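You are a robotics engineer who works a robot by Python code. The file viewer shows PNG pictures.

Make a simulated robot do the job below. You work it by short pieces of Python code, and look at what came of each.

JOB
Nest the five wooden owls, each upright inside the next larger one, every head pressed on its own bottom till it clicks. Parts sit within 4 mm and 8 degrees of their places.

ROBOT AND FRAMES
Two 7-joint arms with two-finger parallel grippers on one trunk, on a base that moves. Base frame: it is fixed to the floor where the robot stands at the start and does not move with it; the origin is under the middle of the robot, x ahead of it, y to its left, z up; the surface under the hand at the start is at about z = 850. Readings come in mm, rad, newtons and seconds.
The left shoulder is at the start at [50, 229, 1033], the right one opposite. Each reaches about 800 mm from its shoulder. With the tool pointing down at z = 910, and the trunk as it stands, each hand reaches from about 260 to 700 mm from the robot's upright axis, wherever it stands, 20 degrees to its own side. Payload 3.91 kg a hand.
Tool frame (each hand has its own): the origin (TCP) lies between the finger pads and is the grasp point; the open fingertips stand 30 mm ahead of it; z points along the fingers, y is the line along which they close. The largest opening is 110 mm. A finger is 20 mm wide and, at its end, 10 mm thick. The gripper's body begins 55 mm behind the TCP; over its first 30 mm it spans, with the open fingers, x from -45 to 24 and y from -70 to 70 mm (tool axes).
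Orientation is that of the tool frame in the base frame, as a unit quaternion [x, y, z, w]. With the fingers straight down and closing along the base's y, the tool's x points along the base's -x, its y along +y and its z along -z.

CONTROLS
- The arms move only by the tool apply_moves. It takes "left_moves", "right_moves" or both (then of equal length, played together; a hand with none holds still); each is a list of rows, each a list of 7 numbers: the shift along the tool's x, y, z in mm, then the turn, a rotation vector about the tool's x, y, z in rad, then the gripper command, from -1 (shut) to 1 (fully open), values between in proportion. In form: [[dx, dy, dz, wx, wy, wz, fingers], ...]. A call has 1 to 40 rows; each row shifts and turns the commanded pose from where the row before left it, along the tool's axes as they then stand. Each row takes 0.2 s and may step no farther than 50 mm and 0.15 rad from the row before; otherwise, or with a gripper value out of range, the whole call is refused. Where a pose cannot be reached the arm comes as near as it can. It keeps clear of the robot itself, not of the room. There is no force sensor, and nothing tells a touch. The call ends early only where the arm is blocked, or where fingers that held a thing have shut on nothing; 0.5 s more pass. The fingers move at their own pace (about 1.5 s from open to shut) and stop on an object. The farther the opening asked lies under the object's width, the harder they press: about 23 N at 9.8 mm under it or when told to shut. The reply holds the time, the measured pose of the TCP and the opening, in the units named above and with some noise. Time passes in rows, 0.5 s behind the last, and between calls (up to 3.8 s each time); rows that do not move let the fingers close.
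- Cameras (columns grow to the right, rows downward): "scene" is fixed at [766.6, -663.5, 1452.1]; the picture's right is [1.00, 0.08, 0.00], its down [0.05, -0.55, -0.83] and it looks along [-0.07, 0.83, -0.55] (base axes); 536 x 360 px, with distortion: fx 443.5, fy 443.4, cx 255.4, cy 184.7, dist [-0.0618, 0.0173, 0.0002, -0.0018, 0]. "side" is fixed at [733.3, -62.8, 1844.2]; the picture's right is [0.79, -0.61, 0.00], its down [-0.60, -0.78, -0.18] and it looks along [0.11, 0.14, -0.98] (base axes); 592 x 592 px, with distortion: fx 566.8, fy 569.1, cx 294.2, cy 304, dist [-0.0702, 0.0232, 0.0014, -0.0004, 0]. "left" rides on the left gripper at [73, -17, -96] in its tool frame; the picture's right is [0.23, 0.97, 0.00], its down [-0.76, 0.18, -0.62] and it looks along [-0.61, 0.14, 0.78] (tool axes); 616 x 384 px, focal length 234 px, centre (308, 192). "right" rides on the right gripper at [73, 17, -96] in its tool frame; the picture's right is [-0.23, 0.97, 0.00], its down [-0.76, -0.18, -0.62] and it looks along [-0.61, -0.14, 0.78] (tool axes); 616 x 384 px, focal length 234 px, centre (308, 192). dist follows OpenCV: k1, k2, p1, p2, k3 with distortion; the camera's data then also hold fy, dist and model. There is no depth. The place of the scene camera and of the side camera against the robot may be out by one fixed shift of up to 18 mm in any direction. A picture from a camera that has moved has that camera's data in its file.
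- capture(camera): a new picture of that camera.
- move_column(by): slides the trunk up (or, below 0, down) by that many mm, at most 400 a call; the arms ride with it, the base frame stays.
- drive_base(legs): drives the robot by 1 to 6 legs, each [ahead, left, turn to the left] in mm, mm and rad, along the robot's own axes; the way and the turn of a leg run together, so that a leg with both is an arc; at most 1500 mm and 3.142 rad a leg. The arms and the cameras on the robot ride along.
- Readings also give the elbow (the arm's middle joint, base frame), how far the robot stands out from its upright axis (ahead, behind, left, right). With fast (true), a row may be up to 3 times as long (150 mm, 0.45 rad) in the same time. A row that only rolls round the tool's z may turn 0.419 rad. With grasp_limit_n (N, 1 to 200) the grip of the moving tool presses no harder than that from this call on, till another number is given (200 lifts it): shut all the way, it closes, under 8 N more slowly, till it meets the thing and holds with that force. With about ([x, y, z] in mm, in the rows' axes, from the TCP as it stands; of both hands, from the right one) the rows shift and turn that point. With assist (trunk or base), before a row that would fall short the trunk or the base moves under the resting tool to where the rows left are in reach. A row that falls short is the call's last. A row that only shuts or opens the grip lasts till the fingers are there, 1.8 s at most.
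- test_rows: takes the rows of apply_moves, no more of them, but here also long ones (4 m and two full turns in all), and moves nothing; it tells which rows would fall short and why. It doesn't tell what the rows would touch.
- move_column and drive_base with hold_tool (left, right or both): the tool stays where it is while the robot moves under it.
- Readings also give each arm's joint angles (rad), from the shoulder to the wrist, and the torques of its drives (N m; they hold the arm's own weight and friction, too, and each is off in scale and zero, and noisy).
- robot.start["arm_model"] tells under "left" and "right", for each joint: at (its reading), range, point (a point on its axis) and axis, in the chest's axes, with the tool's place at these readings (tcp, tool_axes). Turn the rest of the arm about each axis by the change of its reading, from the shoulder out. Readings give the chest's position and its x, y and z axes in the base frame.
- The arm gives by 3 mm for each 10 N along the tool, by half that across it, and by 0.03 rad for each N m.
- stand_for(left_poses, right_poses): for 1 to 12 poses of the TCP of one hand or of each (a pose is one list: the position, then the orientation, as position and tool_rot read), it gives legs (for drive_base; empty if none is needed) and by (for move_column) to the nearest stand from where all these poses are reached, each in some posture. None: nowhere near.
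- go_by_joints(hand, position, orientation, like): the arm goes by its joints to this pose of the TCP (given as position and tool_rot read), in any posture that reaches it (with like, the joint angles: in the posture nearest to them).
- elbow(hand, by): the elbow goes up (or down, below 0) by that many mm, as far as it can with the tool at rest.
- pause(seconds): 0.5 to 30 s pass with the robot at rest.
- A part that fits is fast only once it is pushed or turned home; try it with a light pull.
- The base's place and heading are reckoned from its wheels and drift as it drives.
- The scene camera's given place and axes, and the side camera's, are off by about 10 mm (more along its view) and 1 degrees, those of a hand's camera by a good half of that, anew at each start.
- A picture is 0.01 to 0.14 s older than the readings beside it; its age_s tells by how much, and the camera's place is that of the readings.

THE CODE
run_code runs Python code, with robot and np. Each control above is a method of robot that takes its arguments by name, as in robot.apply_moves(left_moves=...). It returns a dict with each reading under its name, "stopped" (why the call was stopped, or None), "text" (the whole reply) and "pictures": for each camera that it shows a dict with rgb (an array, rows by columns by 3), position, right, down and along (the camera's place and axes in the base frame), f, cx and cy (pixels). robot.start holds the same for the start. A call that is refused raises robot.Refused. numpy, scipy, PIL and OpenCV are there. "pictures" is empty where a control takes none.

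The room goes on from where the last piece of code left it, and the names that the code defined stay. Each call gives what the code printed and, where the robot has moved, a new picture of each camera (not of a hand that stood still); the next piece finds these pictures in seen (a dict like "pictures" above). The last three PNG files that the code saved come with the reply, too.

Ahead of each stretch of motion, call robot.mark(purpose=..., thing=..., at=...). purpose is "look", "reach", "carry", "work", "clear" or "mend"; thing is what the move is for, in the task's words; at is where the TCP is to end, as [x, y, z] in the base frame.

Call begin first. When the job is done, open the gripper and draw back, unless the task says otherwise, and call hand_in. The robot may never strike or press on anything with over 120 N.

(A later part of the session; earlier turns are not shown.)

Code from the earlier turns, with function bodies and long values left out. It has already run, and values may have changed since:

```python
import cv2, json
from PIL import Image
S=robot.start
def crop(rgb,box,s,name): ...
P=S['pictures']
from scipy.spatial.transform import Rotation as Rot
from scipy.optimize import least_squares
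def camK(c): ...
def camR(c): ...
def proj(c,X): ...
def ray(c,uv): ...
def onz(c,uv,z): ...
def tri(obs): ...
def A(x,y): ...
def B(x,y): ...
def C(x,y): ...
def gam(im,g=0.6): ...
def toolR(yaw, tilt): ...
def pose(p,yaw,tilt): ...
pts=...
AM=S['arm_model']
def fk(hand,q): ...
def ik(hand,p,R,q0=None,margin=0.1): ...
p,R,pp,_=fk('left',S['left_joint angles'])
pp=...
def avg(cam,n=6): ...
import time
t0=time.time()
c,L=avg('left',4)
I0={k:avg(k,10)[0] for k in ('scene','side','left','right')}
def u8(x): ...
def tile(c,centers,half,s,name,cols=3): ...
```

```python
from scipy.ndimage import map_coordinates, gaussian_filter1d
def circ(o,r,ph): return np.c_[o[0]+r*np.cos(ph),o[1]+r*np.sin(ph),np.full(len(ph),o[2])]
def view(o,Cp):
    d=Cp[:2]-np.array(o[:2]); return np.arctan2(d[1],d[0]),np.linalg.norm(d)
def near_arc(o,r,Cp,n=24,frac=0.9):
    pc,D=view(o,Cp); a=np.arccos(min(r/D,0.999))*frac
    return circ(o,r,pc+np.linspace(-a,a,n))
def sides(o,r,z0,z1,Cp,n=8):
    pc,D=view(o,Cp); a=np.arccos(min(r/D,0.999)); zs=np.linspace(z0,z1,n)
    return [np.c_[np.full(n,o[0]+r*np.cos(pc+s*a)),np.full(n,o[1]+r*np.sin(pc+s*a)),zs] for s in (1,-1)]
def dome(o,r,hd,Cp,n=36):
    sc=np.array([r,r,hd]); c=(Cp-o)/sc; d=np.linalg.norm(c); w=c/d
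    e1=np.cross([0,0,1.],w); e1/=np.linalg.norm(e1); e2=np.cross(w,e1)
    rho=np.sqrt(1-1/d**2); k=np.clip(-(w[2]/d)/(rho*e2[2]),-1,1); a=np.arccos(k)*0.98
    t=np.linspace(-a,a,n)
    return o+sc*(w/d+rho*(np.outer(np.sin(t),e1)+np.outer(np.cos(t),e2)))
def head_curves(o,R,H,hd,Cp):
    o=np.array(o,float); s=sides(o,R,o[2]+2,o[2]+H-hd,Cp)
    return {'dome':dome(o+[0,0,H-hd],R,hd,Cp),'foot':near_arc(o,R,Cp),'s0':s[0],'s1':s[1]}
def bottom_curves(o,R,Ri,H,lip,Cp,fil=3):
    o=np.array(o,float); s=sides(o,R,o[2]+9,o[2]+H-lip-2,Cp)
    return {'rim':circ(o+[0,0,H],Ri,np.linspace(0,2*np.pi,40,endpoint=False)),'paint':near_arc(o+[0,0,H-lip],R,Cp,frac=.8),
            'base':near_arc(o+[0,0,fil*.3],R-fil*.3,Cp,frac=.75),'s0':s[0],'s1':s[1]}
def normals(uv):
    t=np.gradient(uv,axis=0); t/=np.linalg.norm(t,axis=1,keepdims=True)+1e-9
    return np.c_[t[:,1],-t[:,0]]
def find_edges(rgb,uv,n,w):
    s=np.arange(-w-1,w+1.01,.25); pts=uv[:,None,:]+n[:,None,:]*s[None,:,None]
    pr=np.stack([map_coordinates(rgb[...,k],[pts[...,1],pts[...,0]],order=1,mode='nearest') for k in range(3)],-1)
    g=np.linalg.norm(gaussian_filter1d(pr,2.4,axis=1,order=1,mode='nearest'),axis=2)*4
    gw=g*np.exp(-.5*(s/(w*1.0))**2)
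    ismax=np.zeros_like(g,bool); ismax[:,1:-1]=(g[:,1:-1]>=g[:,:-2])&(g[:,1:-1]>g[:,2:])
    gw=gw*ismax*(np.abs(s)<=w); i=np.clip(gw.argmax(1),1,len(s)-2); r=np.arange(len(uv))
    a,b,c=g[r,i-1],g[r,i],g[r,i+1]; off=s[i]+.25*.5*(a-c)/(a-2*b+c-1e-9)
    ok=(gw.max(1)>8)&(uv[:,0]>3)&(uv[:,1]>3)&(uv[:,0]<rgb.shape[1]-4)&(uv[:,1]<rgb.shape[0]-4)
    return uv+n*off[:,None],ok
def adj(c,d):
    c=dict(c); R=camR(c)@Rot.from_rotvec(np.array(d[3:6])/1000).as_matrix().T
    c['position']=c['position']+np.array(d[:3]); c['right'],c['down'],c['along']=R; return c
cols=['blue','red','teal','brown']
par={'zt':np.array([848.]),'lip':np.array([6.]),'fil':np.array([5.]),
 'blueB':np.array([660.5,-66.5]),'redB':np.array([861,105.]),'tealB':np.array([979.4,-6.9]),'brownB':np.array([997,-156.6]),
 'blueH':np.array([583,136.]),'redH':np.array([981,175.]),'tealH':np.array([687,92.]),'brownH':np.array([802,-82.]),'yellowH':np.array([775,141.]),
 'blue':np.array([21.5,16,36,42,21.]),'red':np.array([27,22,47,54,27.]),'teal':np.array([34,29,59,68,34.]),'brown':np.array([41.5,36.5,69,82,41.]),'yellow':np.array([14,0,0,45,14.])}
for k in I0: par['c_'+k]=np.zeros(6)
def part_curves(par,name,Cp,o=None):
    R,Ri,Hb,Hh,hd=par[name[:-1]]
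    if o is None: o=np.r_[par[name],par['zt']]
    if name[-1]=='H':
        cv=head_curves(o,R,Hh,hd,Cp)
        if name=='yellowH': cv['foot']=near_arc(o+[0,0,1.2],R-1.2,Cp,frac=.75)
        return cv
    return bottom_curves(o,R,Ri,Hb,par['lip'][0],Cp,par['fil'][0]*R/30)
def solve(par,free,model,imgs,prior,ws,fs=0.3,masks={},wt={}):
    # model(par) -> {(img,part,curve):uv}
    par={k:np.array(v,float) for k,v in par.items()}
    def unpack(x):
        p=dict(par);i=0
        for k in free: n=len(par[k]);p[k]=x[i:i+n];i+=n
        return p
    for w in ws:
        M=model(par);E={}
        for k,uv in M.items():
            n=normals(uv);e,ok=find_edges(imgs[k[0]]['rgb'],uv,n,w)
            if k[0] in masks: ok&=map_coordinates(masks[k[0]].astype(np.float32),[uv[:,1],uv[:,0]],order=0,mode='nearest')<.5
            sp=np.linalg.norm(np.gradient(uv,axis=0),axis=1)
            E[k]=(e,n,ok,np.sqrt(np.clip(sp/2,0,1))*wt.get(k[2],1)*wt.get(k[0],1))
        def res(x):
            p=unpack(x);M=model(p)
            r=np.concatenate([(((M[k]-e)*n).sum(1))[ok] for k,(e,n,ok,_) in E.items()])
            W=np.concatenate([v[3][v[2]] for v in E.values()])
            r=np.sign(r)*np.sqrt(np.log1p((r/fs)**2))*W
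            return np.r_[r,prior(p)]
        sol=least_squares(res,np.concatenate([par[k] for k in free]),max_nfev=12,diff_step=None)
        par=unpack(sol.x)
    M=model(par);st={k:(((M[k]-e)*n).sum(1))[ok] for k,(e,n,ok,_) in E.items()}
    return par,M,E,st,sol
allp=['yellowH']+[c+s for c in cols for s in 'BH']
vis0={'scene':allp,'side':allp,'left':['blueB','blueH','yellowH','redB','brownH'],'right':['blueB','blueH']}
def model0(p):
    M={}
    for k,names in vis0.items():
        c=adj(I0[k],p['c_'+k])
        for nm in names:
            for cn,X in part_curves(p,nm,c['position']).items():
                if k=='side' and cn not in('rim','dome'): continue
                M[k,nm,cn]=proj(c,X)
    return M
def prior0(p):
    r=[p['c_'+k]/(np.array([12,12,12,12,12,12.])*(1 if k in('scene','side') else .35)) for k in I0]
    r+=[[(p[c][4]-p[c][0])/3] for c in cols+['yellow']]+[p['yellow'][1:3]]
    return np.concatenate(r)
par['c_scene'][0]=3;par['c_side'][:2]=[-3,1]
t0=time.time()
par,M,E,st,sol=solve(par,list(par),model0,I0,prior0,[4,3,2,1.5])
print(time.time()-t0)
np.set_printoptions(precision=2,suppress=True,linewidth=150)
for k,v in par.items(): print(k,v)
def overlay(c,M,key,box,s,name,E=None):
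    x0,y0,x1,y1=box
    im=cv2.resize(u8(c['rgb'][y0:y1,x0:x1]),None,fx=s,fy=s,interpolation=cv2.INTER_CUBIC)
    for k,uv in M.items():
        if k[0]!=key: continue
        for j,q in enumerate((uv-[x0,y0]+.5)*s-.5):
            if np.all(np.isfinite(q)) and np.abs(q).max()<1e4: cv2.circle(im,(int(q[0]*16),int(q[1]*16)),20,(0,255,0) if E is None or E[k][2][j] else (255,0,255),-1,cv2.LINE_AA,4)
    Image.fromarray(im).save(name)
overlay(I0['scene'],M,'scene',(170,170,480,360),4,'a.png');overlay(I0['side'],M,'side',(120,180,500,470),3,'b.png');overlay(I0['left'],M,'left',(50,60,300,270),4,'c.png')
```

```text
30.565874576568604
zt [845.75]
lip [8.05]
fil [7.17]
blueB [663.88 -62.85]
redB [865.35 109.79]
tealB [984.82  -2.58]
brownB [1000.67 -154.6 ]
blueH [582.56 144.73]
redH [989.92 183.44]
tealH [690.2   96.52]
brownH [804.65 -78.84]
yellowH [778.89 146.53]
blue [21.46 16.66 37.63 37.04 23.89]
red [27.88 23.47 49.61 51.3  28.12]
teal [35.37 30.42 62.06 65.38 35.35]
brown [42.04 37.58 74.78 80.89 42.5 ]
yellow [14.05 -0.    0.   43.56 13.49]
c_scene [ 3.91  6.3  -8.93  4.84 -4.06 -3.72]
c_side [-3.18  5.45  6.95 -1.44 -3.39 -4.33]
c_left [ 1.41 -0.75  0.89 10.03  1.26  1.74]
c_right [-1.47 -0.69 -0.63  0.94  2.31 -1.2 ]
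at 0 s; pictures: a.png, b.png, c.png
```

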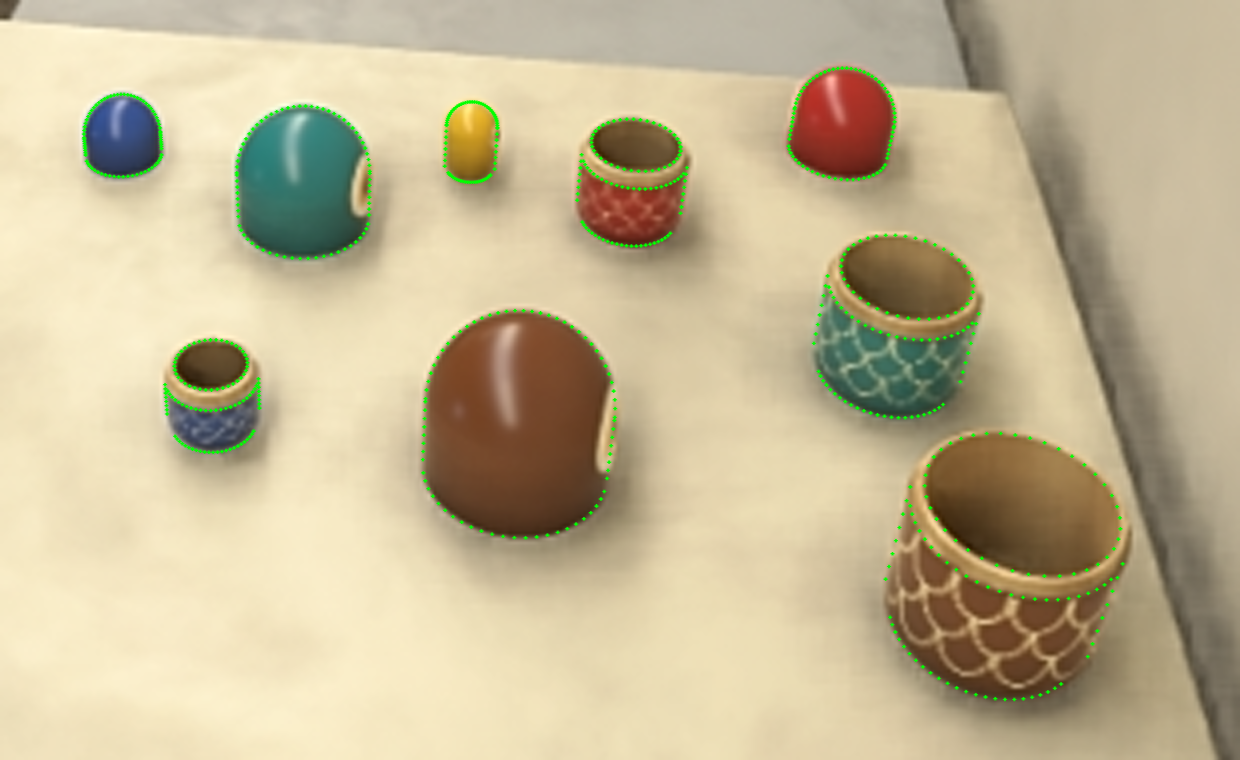

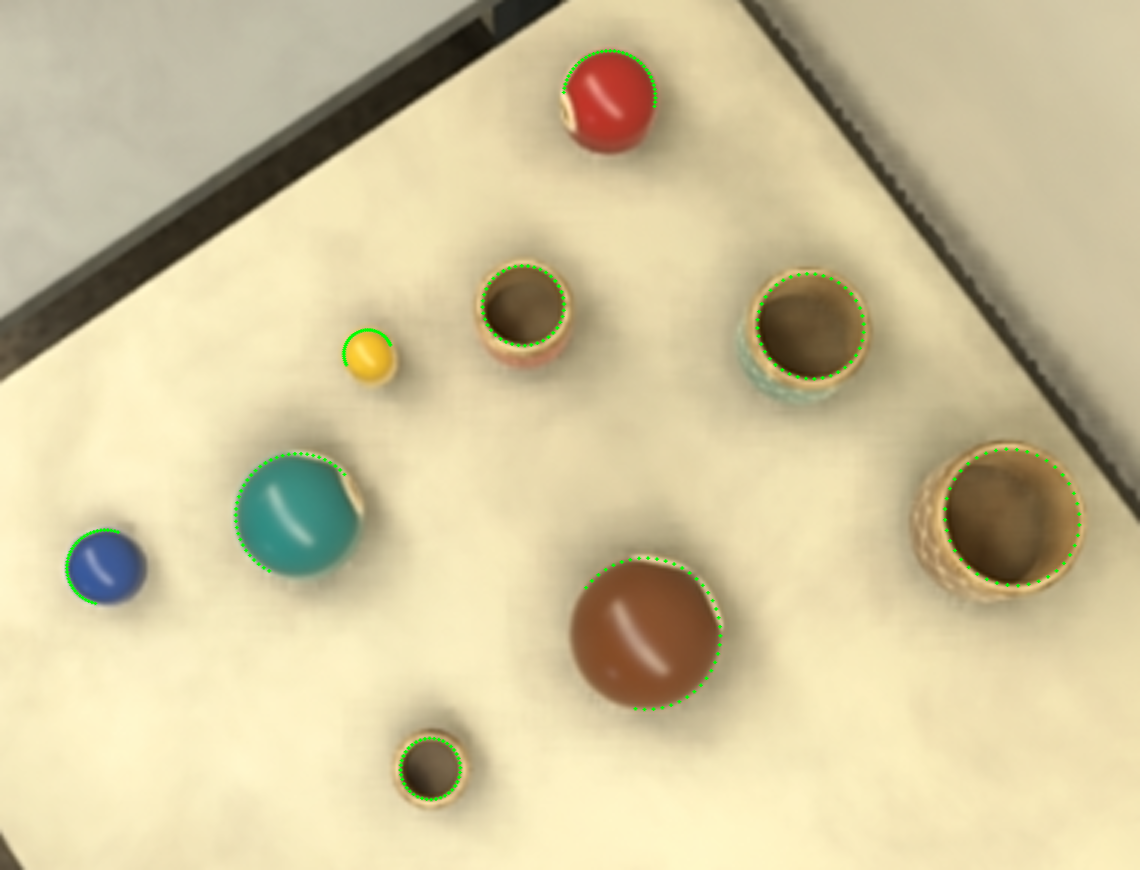

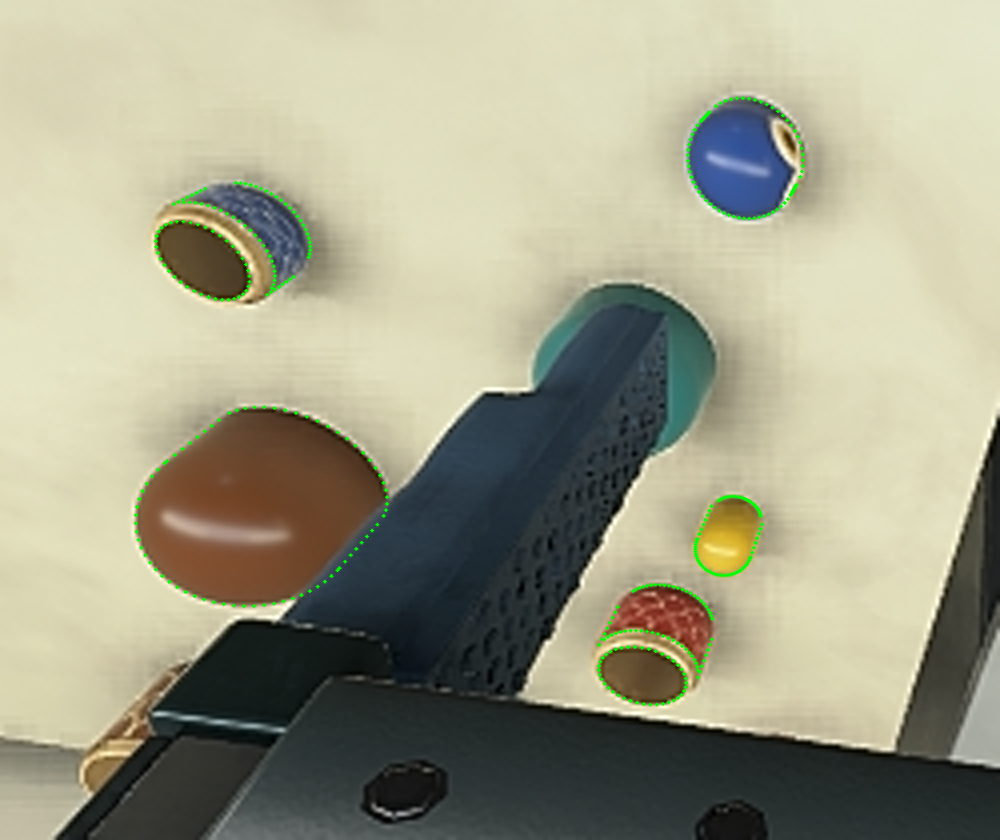

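```python
cS=adj(I0['side'],par['c_side'])
ts=[]
for nm in ['brownB','tealB','redB']:
    R,Ri,Hb,_,_=par[nm[:-1]];o=np.r_[par[nm],par['zt']];pc,D=view(o,cS['position'])
    zs=np.arange(-25,Hb,1.);ph=pc+np.pi+np.linspace(-.9,.9,40)
    g=cS['rgb'].mean(2)
    pr=np.array([map_coordinates(g,proj(cS,circ(o+[0,0,z],Ri,ph)).T[::-1],order=3) for z in zs])
    d=np.gradient(pr,axis=0)
    print(nm,[zs[:-18][gaussian_filter1d(d[:,i:i+8].mean(1),2)[:-18].argmax()] for i in range(0,40,8)])
c2=dict(cS);c2['rgb']=(cS['rgb']-30)*2.0
tile(c2,[B(525,312),B(805,335),B(998,520)],[22,28,36],450,'a.png')
def evalstand(bx,by,hd,col,tasks,hand='left',verbose=False):
    Rb=Rot.from_euler('z',hd,degrees=True).as_matrix();ch=np.array([bx,by,1033+col]);q=None;worst=9
    rg=np.array(AM[hand]['range'])
    for nm,z,yaw,tilt in tasks:
        p=np.r_[par[nm],846+z]
        q,ep,er,pts=ik(hand,Rb.T@(p-ch),Rb.T@toolR(yaw,tilt),q,0.03)
        mg=np.minimum(q-rg[:,0],rg[:,1]-q)
        if verbose: print('  ',nm,z,yaw,tilt,'err %.1f'%ep,'d %.0f'%np.linalg.norm(pts[5]-pts[1]),q,'elb',(Rb@pts[3]+ch).round())
    return
T=[('yellowH',55,0,0),('yellowH',150,0,0),('blueB',70,0,0),('blueH',36,0,0),('blueH',120,0,0),('redB',85,0,0),('redB',150,0,0),
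   ('redH',45,10,30),('redH',130,10,30),('redB',90,10,30),('tealB',100,0,30),('tealB',170,0,30),('tealH',50,20,30),('tealH',140,20,30),('brownB',110,-10,30),('brownB',200,-10,30),('brownH',55,-10,30),('brownH',150,-10,30)]
for stnd in [(200,-200,-30,100)]:
    print(stnd);evalstand(*stnd,T,verbose=True)
```

```text
brownB [np.float64(49.0), np.float64(36.0), np.float64(46.0), np.float64(49.0), np.float64(36.0)]
tealB [np.float64(13.0), np.float64(37.0), np.float64(38.0), np.float64(32.0), np.float64(10.0)]
redB [np.float64(11.0), np.float64(13.0), np.float64(10.0), np.float64(8.0), np.float64(7.0)]
(200, -200, -30, 100)
   yellowH 55 0 0 err 0.0 d 457 [ 1.32  1.68 -1.48  1.58 -1.54  1.41 -2.72] elb [ 500.  249. 1139.]
   yellowH 150 0 0 err 0.0 d 458 [ 1.07  1.7  -0.97  1.58 -1.51  1.67 -2.72] elb [ 498.  250. 1155.]
   blueB 70 0 0 err 0.0 d 309 [ 1.06  1.47 -1.14  2.21 -1.65  1.54 -1.89] elb [ 551.  216. 1117.]
   blueH 36 0 0 err 0.0 d 289 [ 0.8   2.25 -1.45  2.29 -1.53  0.89 -2.56] elb [ 376.  257. 1259.]
   blueH 120 0 0 err 0.0 d 284 [ 1.19  2.34 -1.33  2.31 -1.4   1.37 -2.63] elb [ 315.  271. 1212.]
   redB 85 0 0 err 0.0 d 526 [ 1.35  1.37 -1.33  1.2  -1.62  1.58 -2.79] elb [ 577.  193. 1120.]
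   redB 150 0 0 err 0.0 d 528 [ 1.67  1.36 -1.51  1.19 -1.61  1.72 -2.8 ] elb [ 579.  191. 1142.]
   redH 45 10 30 err 0.0 d 578 [ 1.3   1.25 -1.47  0.8  -1.68  0.9  -2.84] elb [ 600.  166. 1104.]
   redH 130 10 30 err 0.0 d 572 [ 1.54  1.29 -1.49  0.85 -1.76  1.1  -2.85] elb [ 596.  173. 1131.]
   redB 90 10 30 err 0.0 d 432 [ 1.16  1.64 -1.29  1.7  -1.96  1.08 -2.25] elb [ 513.  242. 1139.]
   tealB 100 0 30 err 0.0 d 533 [ 1.49  1.13 -1.52  1.15 -1.89  1.09 -2.52] elb [ 623.  135. 1122.]
   tealB 170 0 30 err 0.0 d 535 [ 1.69  1.13 -1.59  1.14 -1.84  1.22 -2.57] elb [ 623.  133. 1150.]
   tealH 50 20 30 err 0.0 d 269 [ 0.99  1.99 -1.45  2.36 -2.3   1.04 -1.57] elb [ 427.  270. 1194.]
   tealH 140 20 30 err 0.0 d 260 [ 0.91  2.14 -1.07  2.39 -1.93  1.13 -1.76] elb [ 393.  265. 1234.]
   brownB 110 -10 30 err 0.0 d 561 [ 1.55  0.79 -1.58  0.95 -1.85  1.09 -2.56] elb [ 662.   36. 1128.]
   brownB 200 -10 30 err 0.0 d 566 [ 1.75  0.77 -1.65  0.91 -1.75  1.23 -2.62] elb [ 661.   30. 1174.]
   brownH 55 -10 30 err 0.0 d 362 [ 1.31  1.4  -1.51  2.01 -2.17  1.14 -2.03] elb [ 571.  199. 1115.]
   brownH 150 -10 30 err 0.0 d 356 [ 1.48  1.41 -1.37  2.03 -1.97  1.37 -2.15] elb [ 569.  201. 1130.]
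at 0 s; pictures: a.png
```

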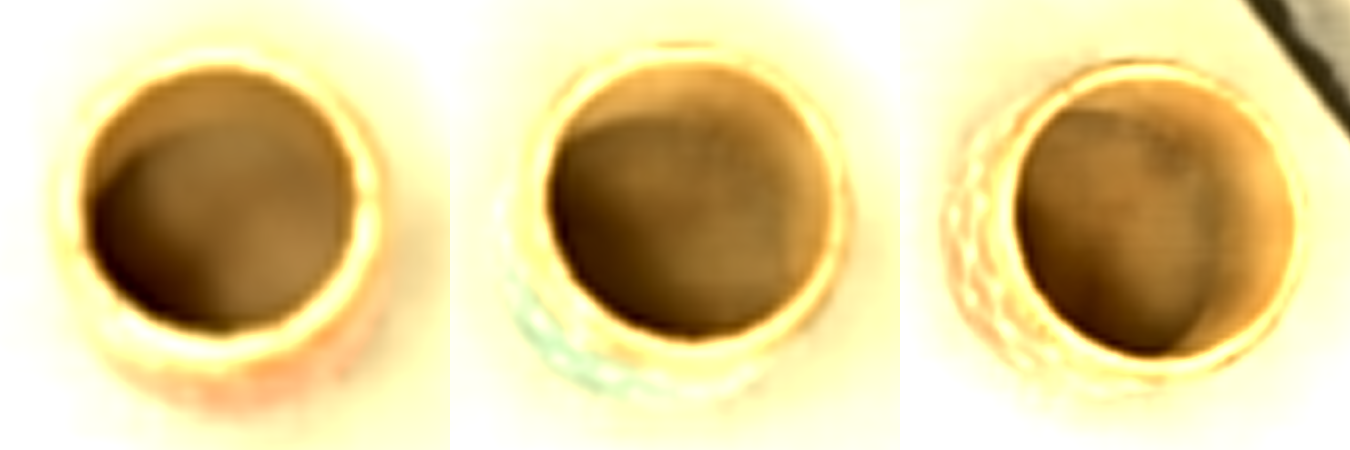

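```python
for nm in ['brownB','tealB','redB']:
    R,Ri,Hb,_,_=par[nm[:-1]];o=np.r_[par[nm],par['zt']];pc,D=view(o,cS['position'])
    zs=np.arange(-25,Hb,1.);ph=pc+np.pi+np.linspace(-1.15,1.15,48)
    g=cS['rgb'][...,0]
    pr=np.array([map_coordinates(g,proj(cS,circ(o+[0,0,z],Ri,ph)).T[::-1],order=3) for z in zs])
    d=np.gradient(pr,axis=0);m=(zs<24)&(zs>-10)
    print(nm,[(float(zs[m][gaussian_filter1d(d[:,i:i+6].mean(1),2)[m].argmax()]),round(float(gaussian_filter1d(d[:,i:i+6].mean(1),2)[m].max()),1)) for i in range(0,48,6)])
crop(gam(u8(I0['left']['rgb']),.55),(100,110,500,290),3,'a.png')
crop(gam(u8(I0['scene']['rgb']),.7),(0,0,210,220),5,'b.png')
```

```text
brownB [(11.0, 2.2), (10.0, 1.0), (12.0, 1.1), (19.0, 1.0), (23.0, 1.0), (23.0, 0.7), (12.0, 0.9), (9.0, 1.9)]
tealB [(17.0, 1.0), (14.0, 1.0), (23.0, 0.9), (23.0, 0.8), (23.0, 1.0), (11.0, 1.4), (10.0, 2.4), (9.0, 2.5)]
redB [(17.0, 0.2), (11.0, 0.5), (12.0, 0.4), (11.0, 0.6), (9.0, 1.1), (8.0, 1.7), (8.0, 2.3), (8.0, 2.2)]
at 0 s; pictures: a.png, b.png
```

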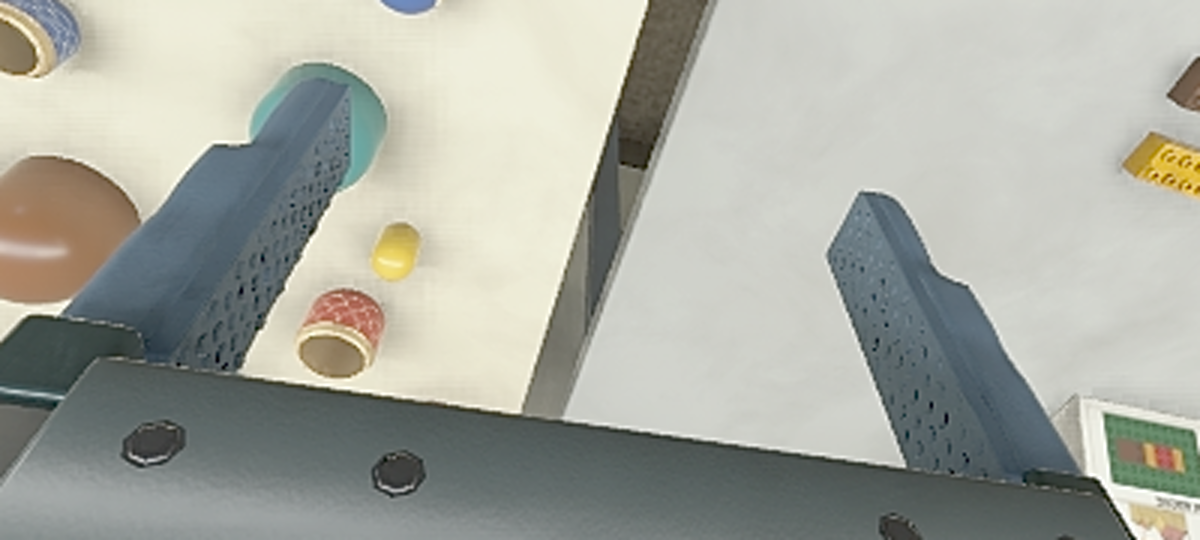

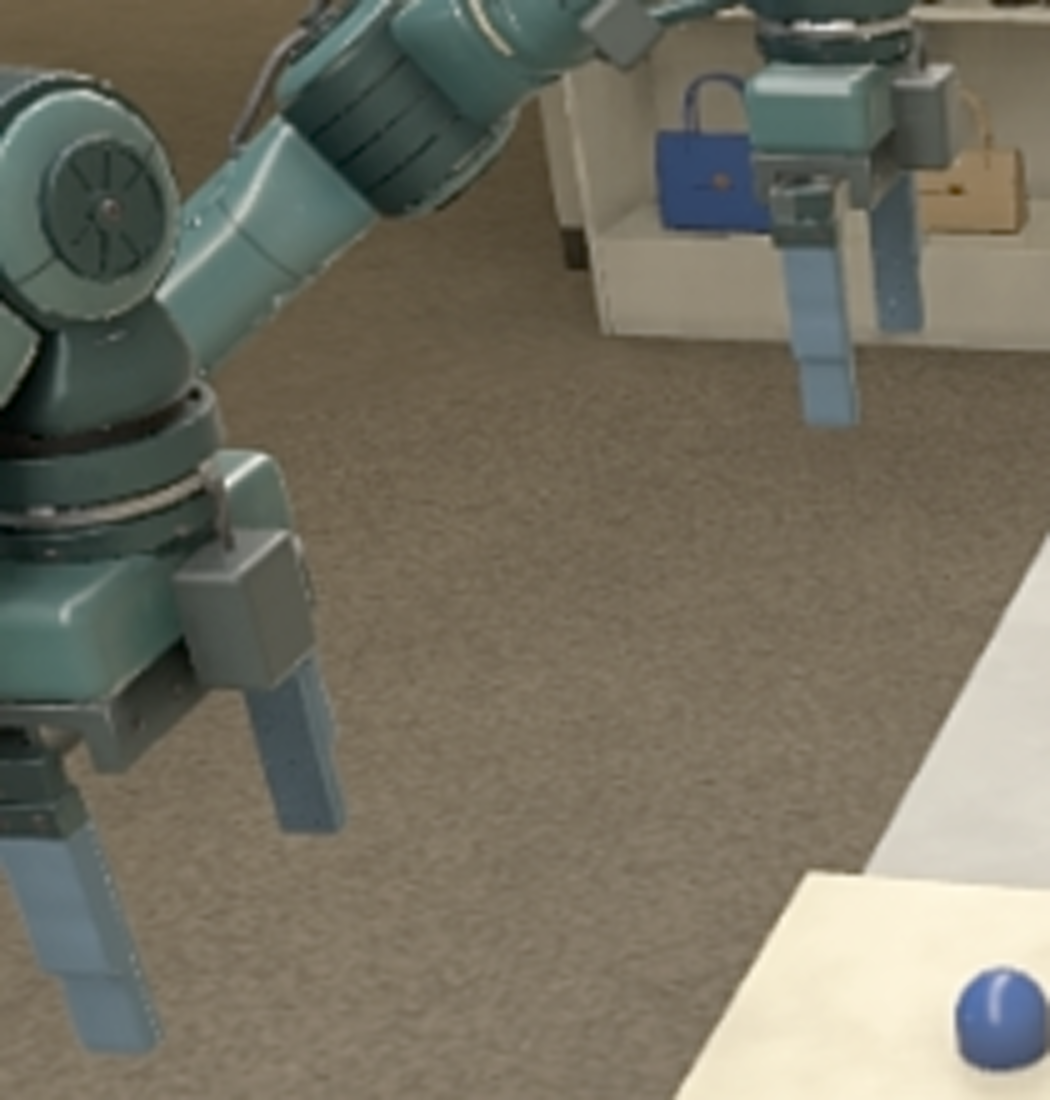

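```python
T=[('yellowH',55,-20,0),('yellowH',150,-20,0),('blueB',70,-20,0),('blueB',130,-20,0),('blueH',42,-20,0),('blueH',130,-20,0),('redB',80,-20,0),('redB',150,-20,0),
   ('redH',45,5,30),('redH',130,5,30),('redB',90,5,30),('tealB',100,0,30),('tealB',170,0,30),('tealH',45,-20,30),('tealH',160,-20,30),('brownB',110,-10,30),('brownB',200,-10,30),('brownH',55,-10,30),('brownH',190,-10,30)]
for stnd in [(200,-200,-30,0)]:
    print(stnd);evalstand(*stnd,T,verbose=True)
for k in ('left','right'):
    Rt=Rot.from_quat(S[k+'_tool_rot']).as_matrix();pt=np.array(S[k+'_position']);c=I0[k]
    print(k,Rt.T@(c['position']-pt),(camR(c)@Rt).round(4).tolist())
    print(proj(c,pt+np.array([[10,55,30],[-10,55,30],[10,-55,30],[-10,-55,30]])@Rt.T))
print(S['left_tool_rot'],S['left_position'],L[0].keys())
```

```text
(200, -200, -30, 0)
   yellowH 55 -20 0 err 0.0 d 459 [ 1.47  1.68 -1.3   1.57 -1.56  1.74 -2.97] elb [ 501.  249. 1040.]
   yellowH 150 -20 0 err 18.8 d 481 [ 1.59  1.57 -1.08  1.46 -1.63  1.98 -2.97] elb [ 529.  232. 1043.]
   blueB 70 -20 0 err 0.0 d 317 [ 1.6   1.46 -1.33  2.18 -1.41  1.78 -2.22] elb [ 558.  211. 1039.]
   blueB 130 -20 0 err 0.0 d 336 [ 1.93  1.4  -1.49  2.11 -1.28  1.91 -2.2 ] elb [ 567.  201. 1060.]
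   blueH 42 -20 0 err 0.0 d 286 [ 1.34  2.32 -1.3   2.3  -1.39  1.54 -2.97] elb [ 312.  276. 1084.]
   blueH 130 -20 0 err 0.0 d 312 [ 1.32  2.28 -0.97  2.2  -1.19  1.8  -2.96] elb [ 323.  277. 1091.]
   redB 80 -20 0 err 0.1 d 532 [ 1.81  1.34 -1.59  1.16 -1.61  1.78 -2.97] elb [ 582.  188. 1053.]
   redB 150 -20 0 err 0.1 d 547 [ 2.1   1.26 -1.78  1.05 -1.58  1.91 -2.97] elb [ 589.  174. 1087.]
   redH 45 5 30 err 0.0 d 575 [ 1.61  1.29 -1.53  0.83 -1.7   1.12 -2.97] elb [ 595.  174. 1038.]
   redH 130 5 30 err 0.0 d 584 [ 1.91  1.22 -1.66  0.73 -1.72  1.28 -2.97] elb [ 603.  160. 1073.]
   redB 90 5 30 err 0.0 d 438 [ 1.52  1.64 -1.31  1.68 -1.86  1.36 -2.49] elb [ 513.  243. 1038.]
   tealB 100 0 30 err 0.0 d 538 [ 1.75  1.11 -1.58  1.12 -1.83  1.29 -2.6 ] elb [ 625.  130. 1060.]
   tealB 170 0 30 err 0.0 d 553 [ 1.93  1.04 -1.65  1.01 -1.78  1.4  -2.67] elb [ 628.  115. 1093.]
   tealH 45 -20 30 err 0.0 d 290 [ 1.36  2.22 -1.38  2.29 -1.61  1.   -2.85] elb [ 342.  281. 1073.]
   tealH 160 -20 30 err 0.0 d 320 [ 1.49  2.11 -1.01  2.17 -1.4   1.44 -2.85] elb [ 370.  283. 1055.]
   brownB 110 -10 30 err 0.0 d 567 [ 1.75  0.76 -1.61  0.89 -1.77  1.26 -2.64] elb [ 661.   28. 1075.]
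   brownB 200 -10 30 err 0.0 d 588 [ 1.92  0.64 -1.65  0.69 -1.69  1.38 -2.76] elb [ 655.   -2. 1121.]
   brownH 55 -10 30 err 0.0 d 357 [ 1.6   1.41 -1.5   2.03 -1.95  1.37 -2.15] elb [ 569.  201. 1037.]
   brownH 190 -10 30 err 0.0 d 393 [ 1.99  1.3  -1.51  1.88 -1.74  1.66 -2.26] elb [ 585.  181. 1076.]
left [ 72.73 -15.86 -96.23] [[0.227, 0.9739, 0.0029], [-0.7619, 0.1794, -0.6224], [-0.6066, 0.1391, 0.7827]]
[[395.98 163.19]
 [382.57 187.85]
 [215.39 124.69]
 [215.81 155.23]]
right [ 74.07  17.15 -98.3 ] [[-0.2279, 0.9737, -0.0011], [-0.7618, -0.179, -0.6225], [-0.6064, -0.141, 0.7826]]
[[397.71 125.85]
 [397.56 155.76]
 [220.6  163.57]
 [233.76 187.78]]
[-0.001, 1.0, 0.001, 0.0] [509.0, 245.7, 1156.7] dict_keys(['stopped', 'text', 'taken', 'pictures'])
at 0 s; pictures: none, as the robot has not moved
```

```python
robot.mark(purpose='reach',thing='smallest (yellow) owl',at=[764,-241,1257])
r=robot.move_column(by=100);print(r['text'])
r=robot.drive_base(legs=[[244,-142,-0.5236]]);print(r['text'])
LOG=[r]
```

```text
t: 1.8
left_position: [509.9, 246.2, 1256.5]
left_tool_rot: [-0.001, 1.0, 0.0, -0.001]
left_width: 109.8
left_joint angles: [2.276, 0.504, -1.801, 0.983, -1.114, 2.009, -2.63]
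left_joint torques: [12.34, -2.58, 5.46, -2.98, 0.09, 0.02, -0.1]
left_elbow: [265.6, 359.9, 1309.9]
right_position: [396.5, -124.6, 1208.5]
right_tool_rot: [-0.001, 1.0, 0.0, -0.001]
right_width: 110.0
right_joint angles: [2.047, 0.541, -1.328, 1.62, -1.096, 2.009, -1.904]
right_joint torques: [11.04, -1.81, 6.08, -0.9, -0.08, 0.2, -0.17]
right_elbow: [295.0, -374.4, 1264.8]
trunk travel left (down, up): [-353.0, 150.0]
robot x, y, heading: [2.7, -2.0, 0.002]
stands out: [557.0, 295.0, 428.0, 440.0]
chest position: [0.0, -0.2, 1132.4]
chest axes: [[1.0, 0.0, -0.0002], [0.0, 1.0, 0.0001], [0.0002, -0.0001, 1.0]]
t: 4.0
left_position: [765.6, -236.7, 1257.9]
left_tool_rot: [0.255, 0.967, 0.0, 0.001]
left_width: 109.8
left_joint angles: [2.276, 0.503, -1.799, 0.979, -1.114, 2.011, -2.634]
left_joint torques: [11.72, -2.1, 5.18, -3.19, 0.1, -0.05, -0.12]
left_elbow: [615.3, -20.5, 1310.3]
right_position: [485.7, -504.3, 1209.5]
right_tool_rot: [0.257, 0.966, 0.001, 0.0]
right_width: 110.0
right_joint angles: [2.049, 0.541, -1.328, 1.618, -1.094, 2.009, -1.904]
right_joint torques: [10.52, -0.81, 5.56, -0.37, -0.18, 0.13, -0.12]
right_elbow: [268.1, -668.5, 1263.7]
trunk travel left (down, up): [-353.0, 150.0]
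robot x, y, heading: [197.1, -198.7, -0.519]
stands out: [557.0, 295.0, 427.0, 440.0]
chest position: [201.8, -198.6, 1132.7]
chest axes: [[0.8686, -0.4955, -0.0003], [0.4955, 0.8686, 0.0003], [0.0001, -0.0004, 1.0]]
at 4 s; pictures: scene, right, left, side
```

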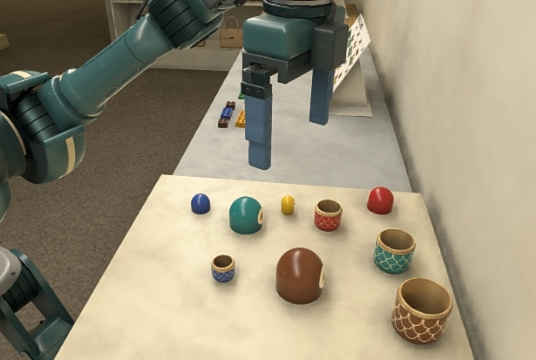

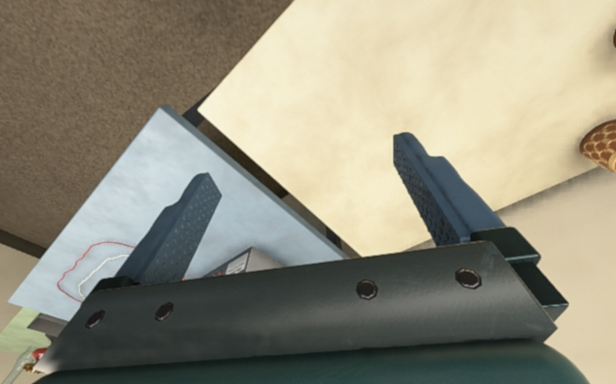

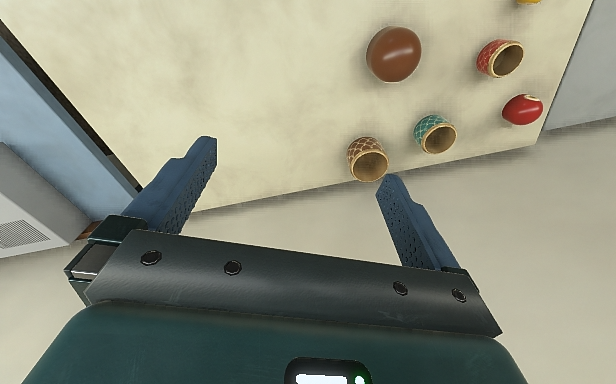

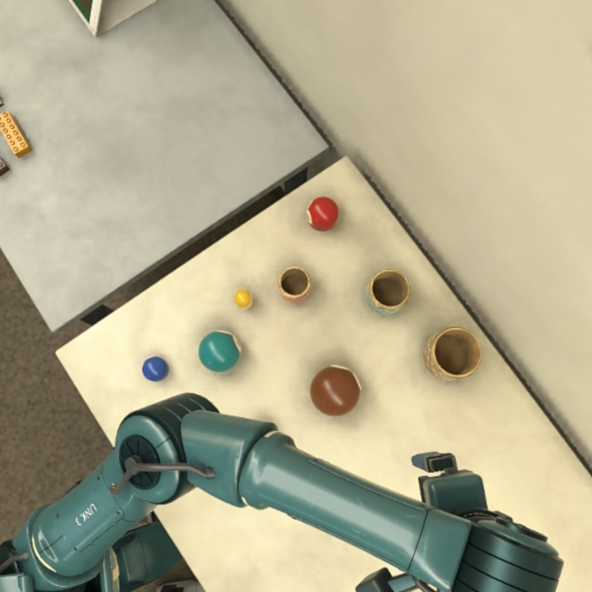

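```python
IM={'scene0':I0['scene'],'side0':I0['side'],'L0':I0['left'],'R0':I0['right']}
RD={}
def snap(tag,r,cams=('left','scene'),n=4):
    for cam in cams: IM[{'left':'L','scene':'scene','side':'side'}[cam]+str(tag)]=avg(cam,n)[0]
    RD[tag]=dict(r=r,cmdp=cmd['p'].copy(),cmdR=cmd['R'].copy())
Rch=Rot.from_euler('z',-0.5185).as_matrix();pch=np.array([201.,-198.5,1132.8])
def fkw(r):
    p,R,_,_=fk('left',r['left_joint angles']);return Rch@p+pch,Rch@R
print(fkw(r)[0],r['left_position'])
cmd={'p':np.array([765.7,-236.7,1257.]),'R':toolR(-29.65,0),'g':110.}
snap(1,r)
print(IM['L1']['position']-cmd['R']@np.array([73,-17,-96.]))
def plan(wps,R1=None,g1=None,vmax=40,acc=14,rad=40,rspan=(0,1),gspan=(0,1),vend=None):
    pts=[cmd['p']]+[np.array(w,float) for w in wps];path=[pts[0]]
    for i in range(1,len(pts)-1):
        a,b,c=pts[i-1],pts[i],pts[i+1];ri=rad[i-1] if isinstance(rad,(list,tuple)) else rad
        ra,rb=ri if isinstance(ri,(list,tuple)) else (ri,ri)
        la,lc=np.linalg.norm(a-b),np.linalg.norm(c-b)
        p0=b+(a-b)/la*min(ra,la*(1 if i==1 else .5));p2=b+(c-b)/lc*min(rb,lc*(1 if i==len(pts)-2 else .5))
        path+=[(1-t)**2*p0+2*t*(1-t)*b+t*t*p2 for t in np.linspace(0,1,20)]
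    path=np.array(path+[pts[-1]]);s=np.r_[0,np.cumsum(np.linalg.norm(np.diff(path,axis=0),axis=1)+1e-9)];Ltot=s[-1]
    R0=cmd['R'];R1=R0 if R1 is None else R1;rv=Rot.from_matrix(R0.T@R1).as_rotvec();g0=cmd['g'];g1=g0 if g1 is None else g1
    n=1
    while True:
        i=np.arange(n);v=np.minimum(np.minimum((i+.6)*acc,(n-i-.4)*(vend or acc)),vmax)
        f=np.cumsum(v)/v.sum();fr=np.clip((f-rspan[0])/(rspan[1]-rspan[0]),0,1)
        if v.sum()>=Ltot and np.linalg.norm(rv)*np.diff(np.r_[0,fr]).max()<0.13: break
        n+=1
    rows=[];p=cmd['p'];R=R0;ps=[]
    for fi,fri in zip(f,fr):
        pn=np.array([np.interp(fi*Ltot,s,path[:,k]) for k in range(3)]);Rn=R0@Rot.from_rotvec(rv*fri).as_matrix()
        g=g0+(g1-g0)*np.clip((fi-gspan[0])/(gspan[1]-gspan[0]),0,1)
        rows.append([*map(float,R.T@(pn-p)),*map(float,Rot.from_matrix(R.T@Rn).as_rotvec()),float(np.clip(g/55-1,-1,1))]);p,R=pn,Rn;ps.append((pn,Rn,g))
    return dict(rows=rows,end=dict(p=p,R=R,g=g1),ps=ps)
HIST=[]
def force(r,ref):
    def tau(r): return np.array(r['left_joint torques'])
    p,R,pts,axs=fk('left',r['left_joint angles']);J=np.cross(axs,p-pts)/1000
    return Rch@np.linalg.lstsq(J,-(tau(r)-tau(ref)),rcond=None)[0]
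def run(pl,**kw):
    r=robot.apply_moves(left_moves=pl['rows'],**kw);cmd.update(pl['end'])
    Rm=Rot.from_quat(r['left_tool_rot']).as_matrix()
    cp=r['pictures']['left']['position']-Rm@np.array([73,-17,-96.]) if 'left' in r['pictures'] else np.full(3,np.nan)
    print('rows',len(pl['rows']),'stopped',r['stopped'],'cmd',cmd['p'],'| read-cmd',np.array(r['left_position'])-cmd['p'],'fk-cmd',fkw(r)[0]-cmd['p'],'cam-cmd',cp-cmd['p'],'rot mrad',Rot.from_matrix(Rm@cmd['R'].T).as_rotvec()*1000,'w',r['left_width'])
    print('   q',r['left_joint angles'],'tau',r['left_joint torques'],'chest',r['chest position'])
    HIST.append((dict(cmd),{k:v for k,v in r.items() if k!='pictures'}));return r
pl=plan([[779,146.5,1030],[779,146.5,966]],toolR(10,0),56,rad=[(200,50)],rspan=(0,.9),gspan=(.1,.9))
print(len(pl['rows']));print(robot.test_rows(left_moves=pl['rows'])['text'])
```

```text
[ 765.73 -236.65 1257.42] [765.6, -236.7, 1257.9]
[ 767.65 -237.64 1255.6 ]
16
every row is in reach
at 4 s; pictures: scene, side
```

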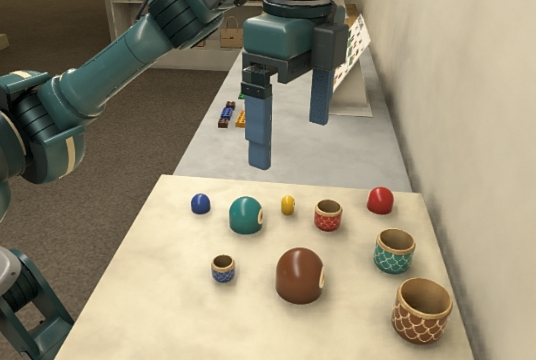

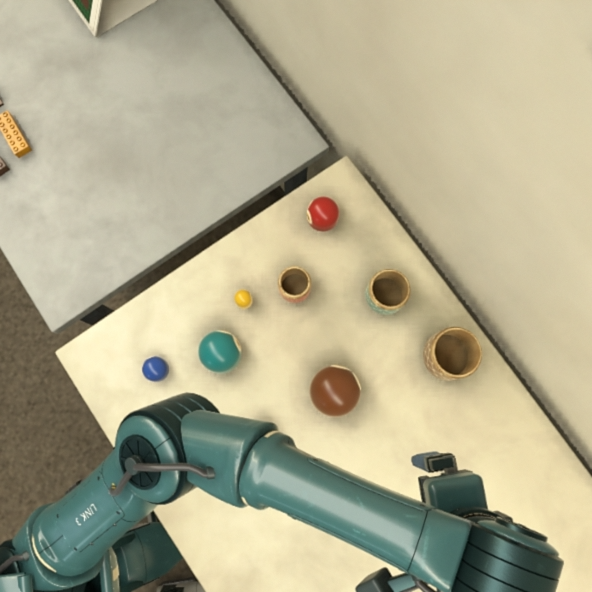

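```python
robot.mark(purpose='reach',thing='smallest (yellow) owl',at=[779,146.5,902])
r=run(pl);snap(2,r)
```

```text
rows 16 stopped None cmd [779.  146.5 966. ] | read-cmd [ 0.5 -1.3 -0.4] fk-cmd [-0.31  0.24 -0.65] cam-cmd [nan nan nan] rot mrad [ 1.99  0.17 -0.28] w 54.5
   q [2.218, 1.702, -2.063, 1.593, -1.646, 1.724, -2.541] tau [5.01, -7.08, 7.61, 0.38, -0.04, -0.18, -0.09] chest [201.3, -199.0, 1132.9]
at 8 s; pictures: scene, left, side
```

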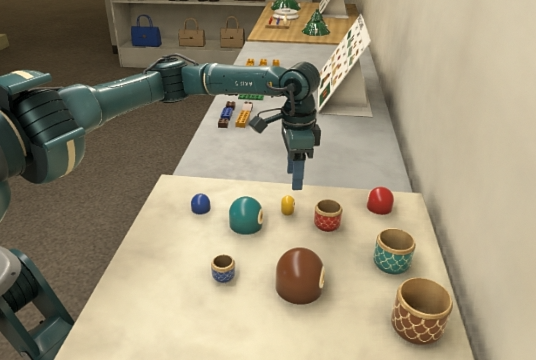

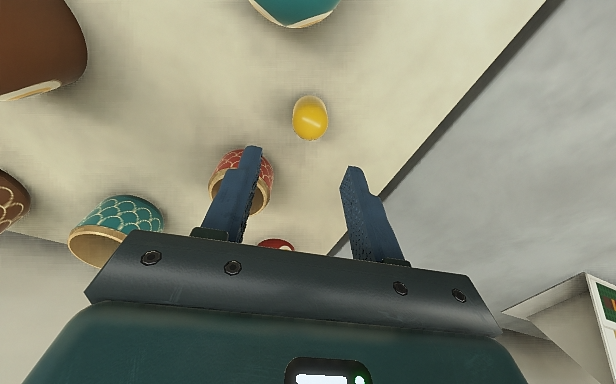

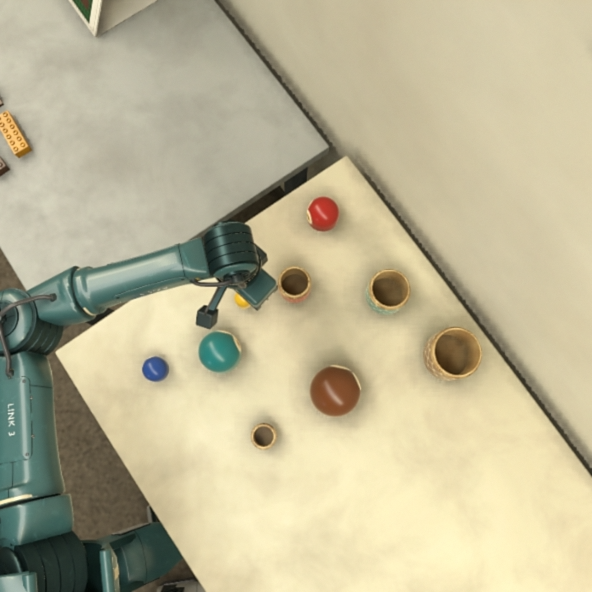

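```python
RD[0]=dict(r=S,cmdp=np.array([509.5,246.4,1156.8]),cmdR=toolR(0.06,0))
def G(c,g=.6): c=dict(c);c['rgb']=255*(c['rgb']/255)**g;return c
def multi(items,s,name,cols=3):
    ts=[]
    for c,(u,v),h in items:
        M_=np.array([[2*h/s,0,u-h],[0,2*h/s,v-h]],np.float32)
        ts.append(cv2.warpAffine(np.float32(c['rgb']),M_,(s,s),flags=cv2.INTER_CUBIC|cv2.WARP_INVERSE_MAP))
    while len(ts)%cols: ts.append(ts[0]*0)
    Image.fromarray(u8(np.vstack([np.hstack(ts[i:i+cols]) for i in range(0,len(ts),cols)]))).save(name)
multi([(G(IM['L1']),(200,165),40),(G(IM['L1']),(400,200),40),(G(IM['L2']),(245,175),40),(G(IM['L2']),(360,195),40)],560,'a.png',2)
multi([(G(IM['scene1']),(260,140),35),(G(IM['scene1']),(320,100),35),(G(IM['scene2']),(298,170),28),(G(IM['side0']),(30,345),35)],560,'b.png',2)
print(IM['L2']['position']-cmd['R']@np.array([73,-17,-96.]),(camR(IM['L2'])@cmd['R']).round(4))
print(seen['left']['position'],IM['L2']['position'],r['pictures'].keys())
```

```text
[778.94 146.92 965.9 ] [[ 0.23  0.97 -0.  ]
 [-0.76  0.18 -0.62]
 [-0.61  0.14  0.78]]
[ 710.   117.5 1061.9] [ 710.   117.5 1061.9] dict_keys([])
at 8 s; pictures: a.png, b.png
```

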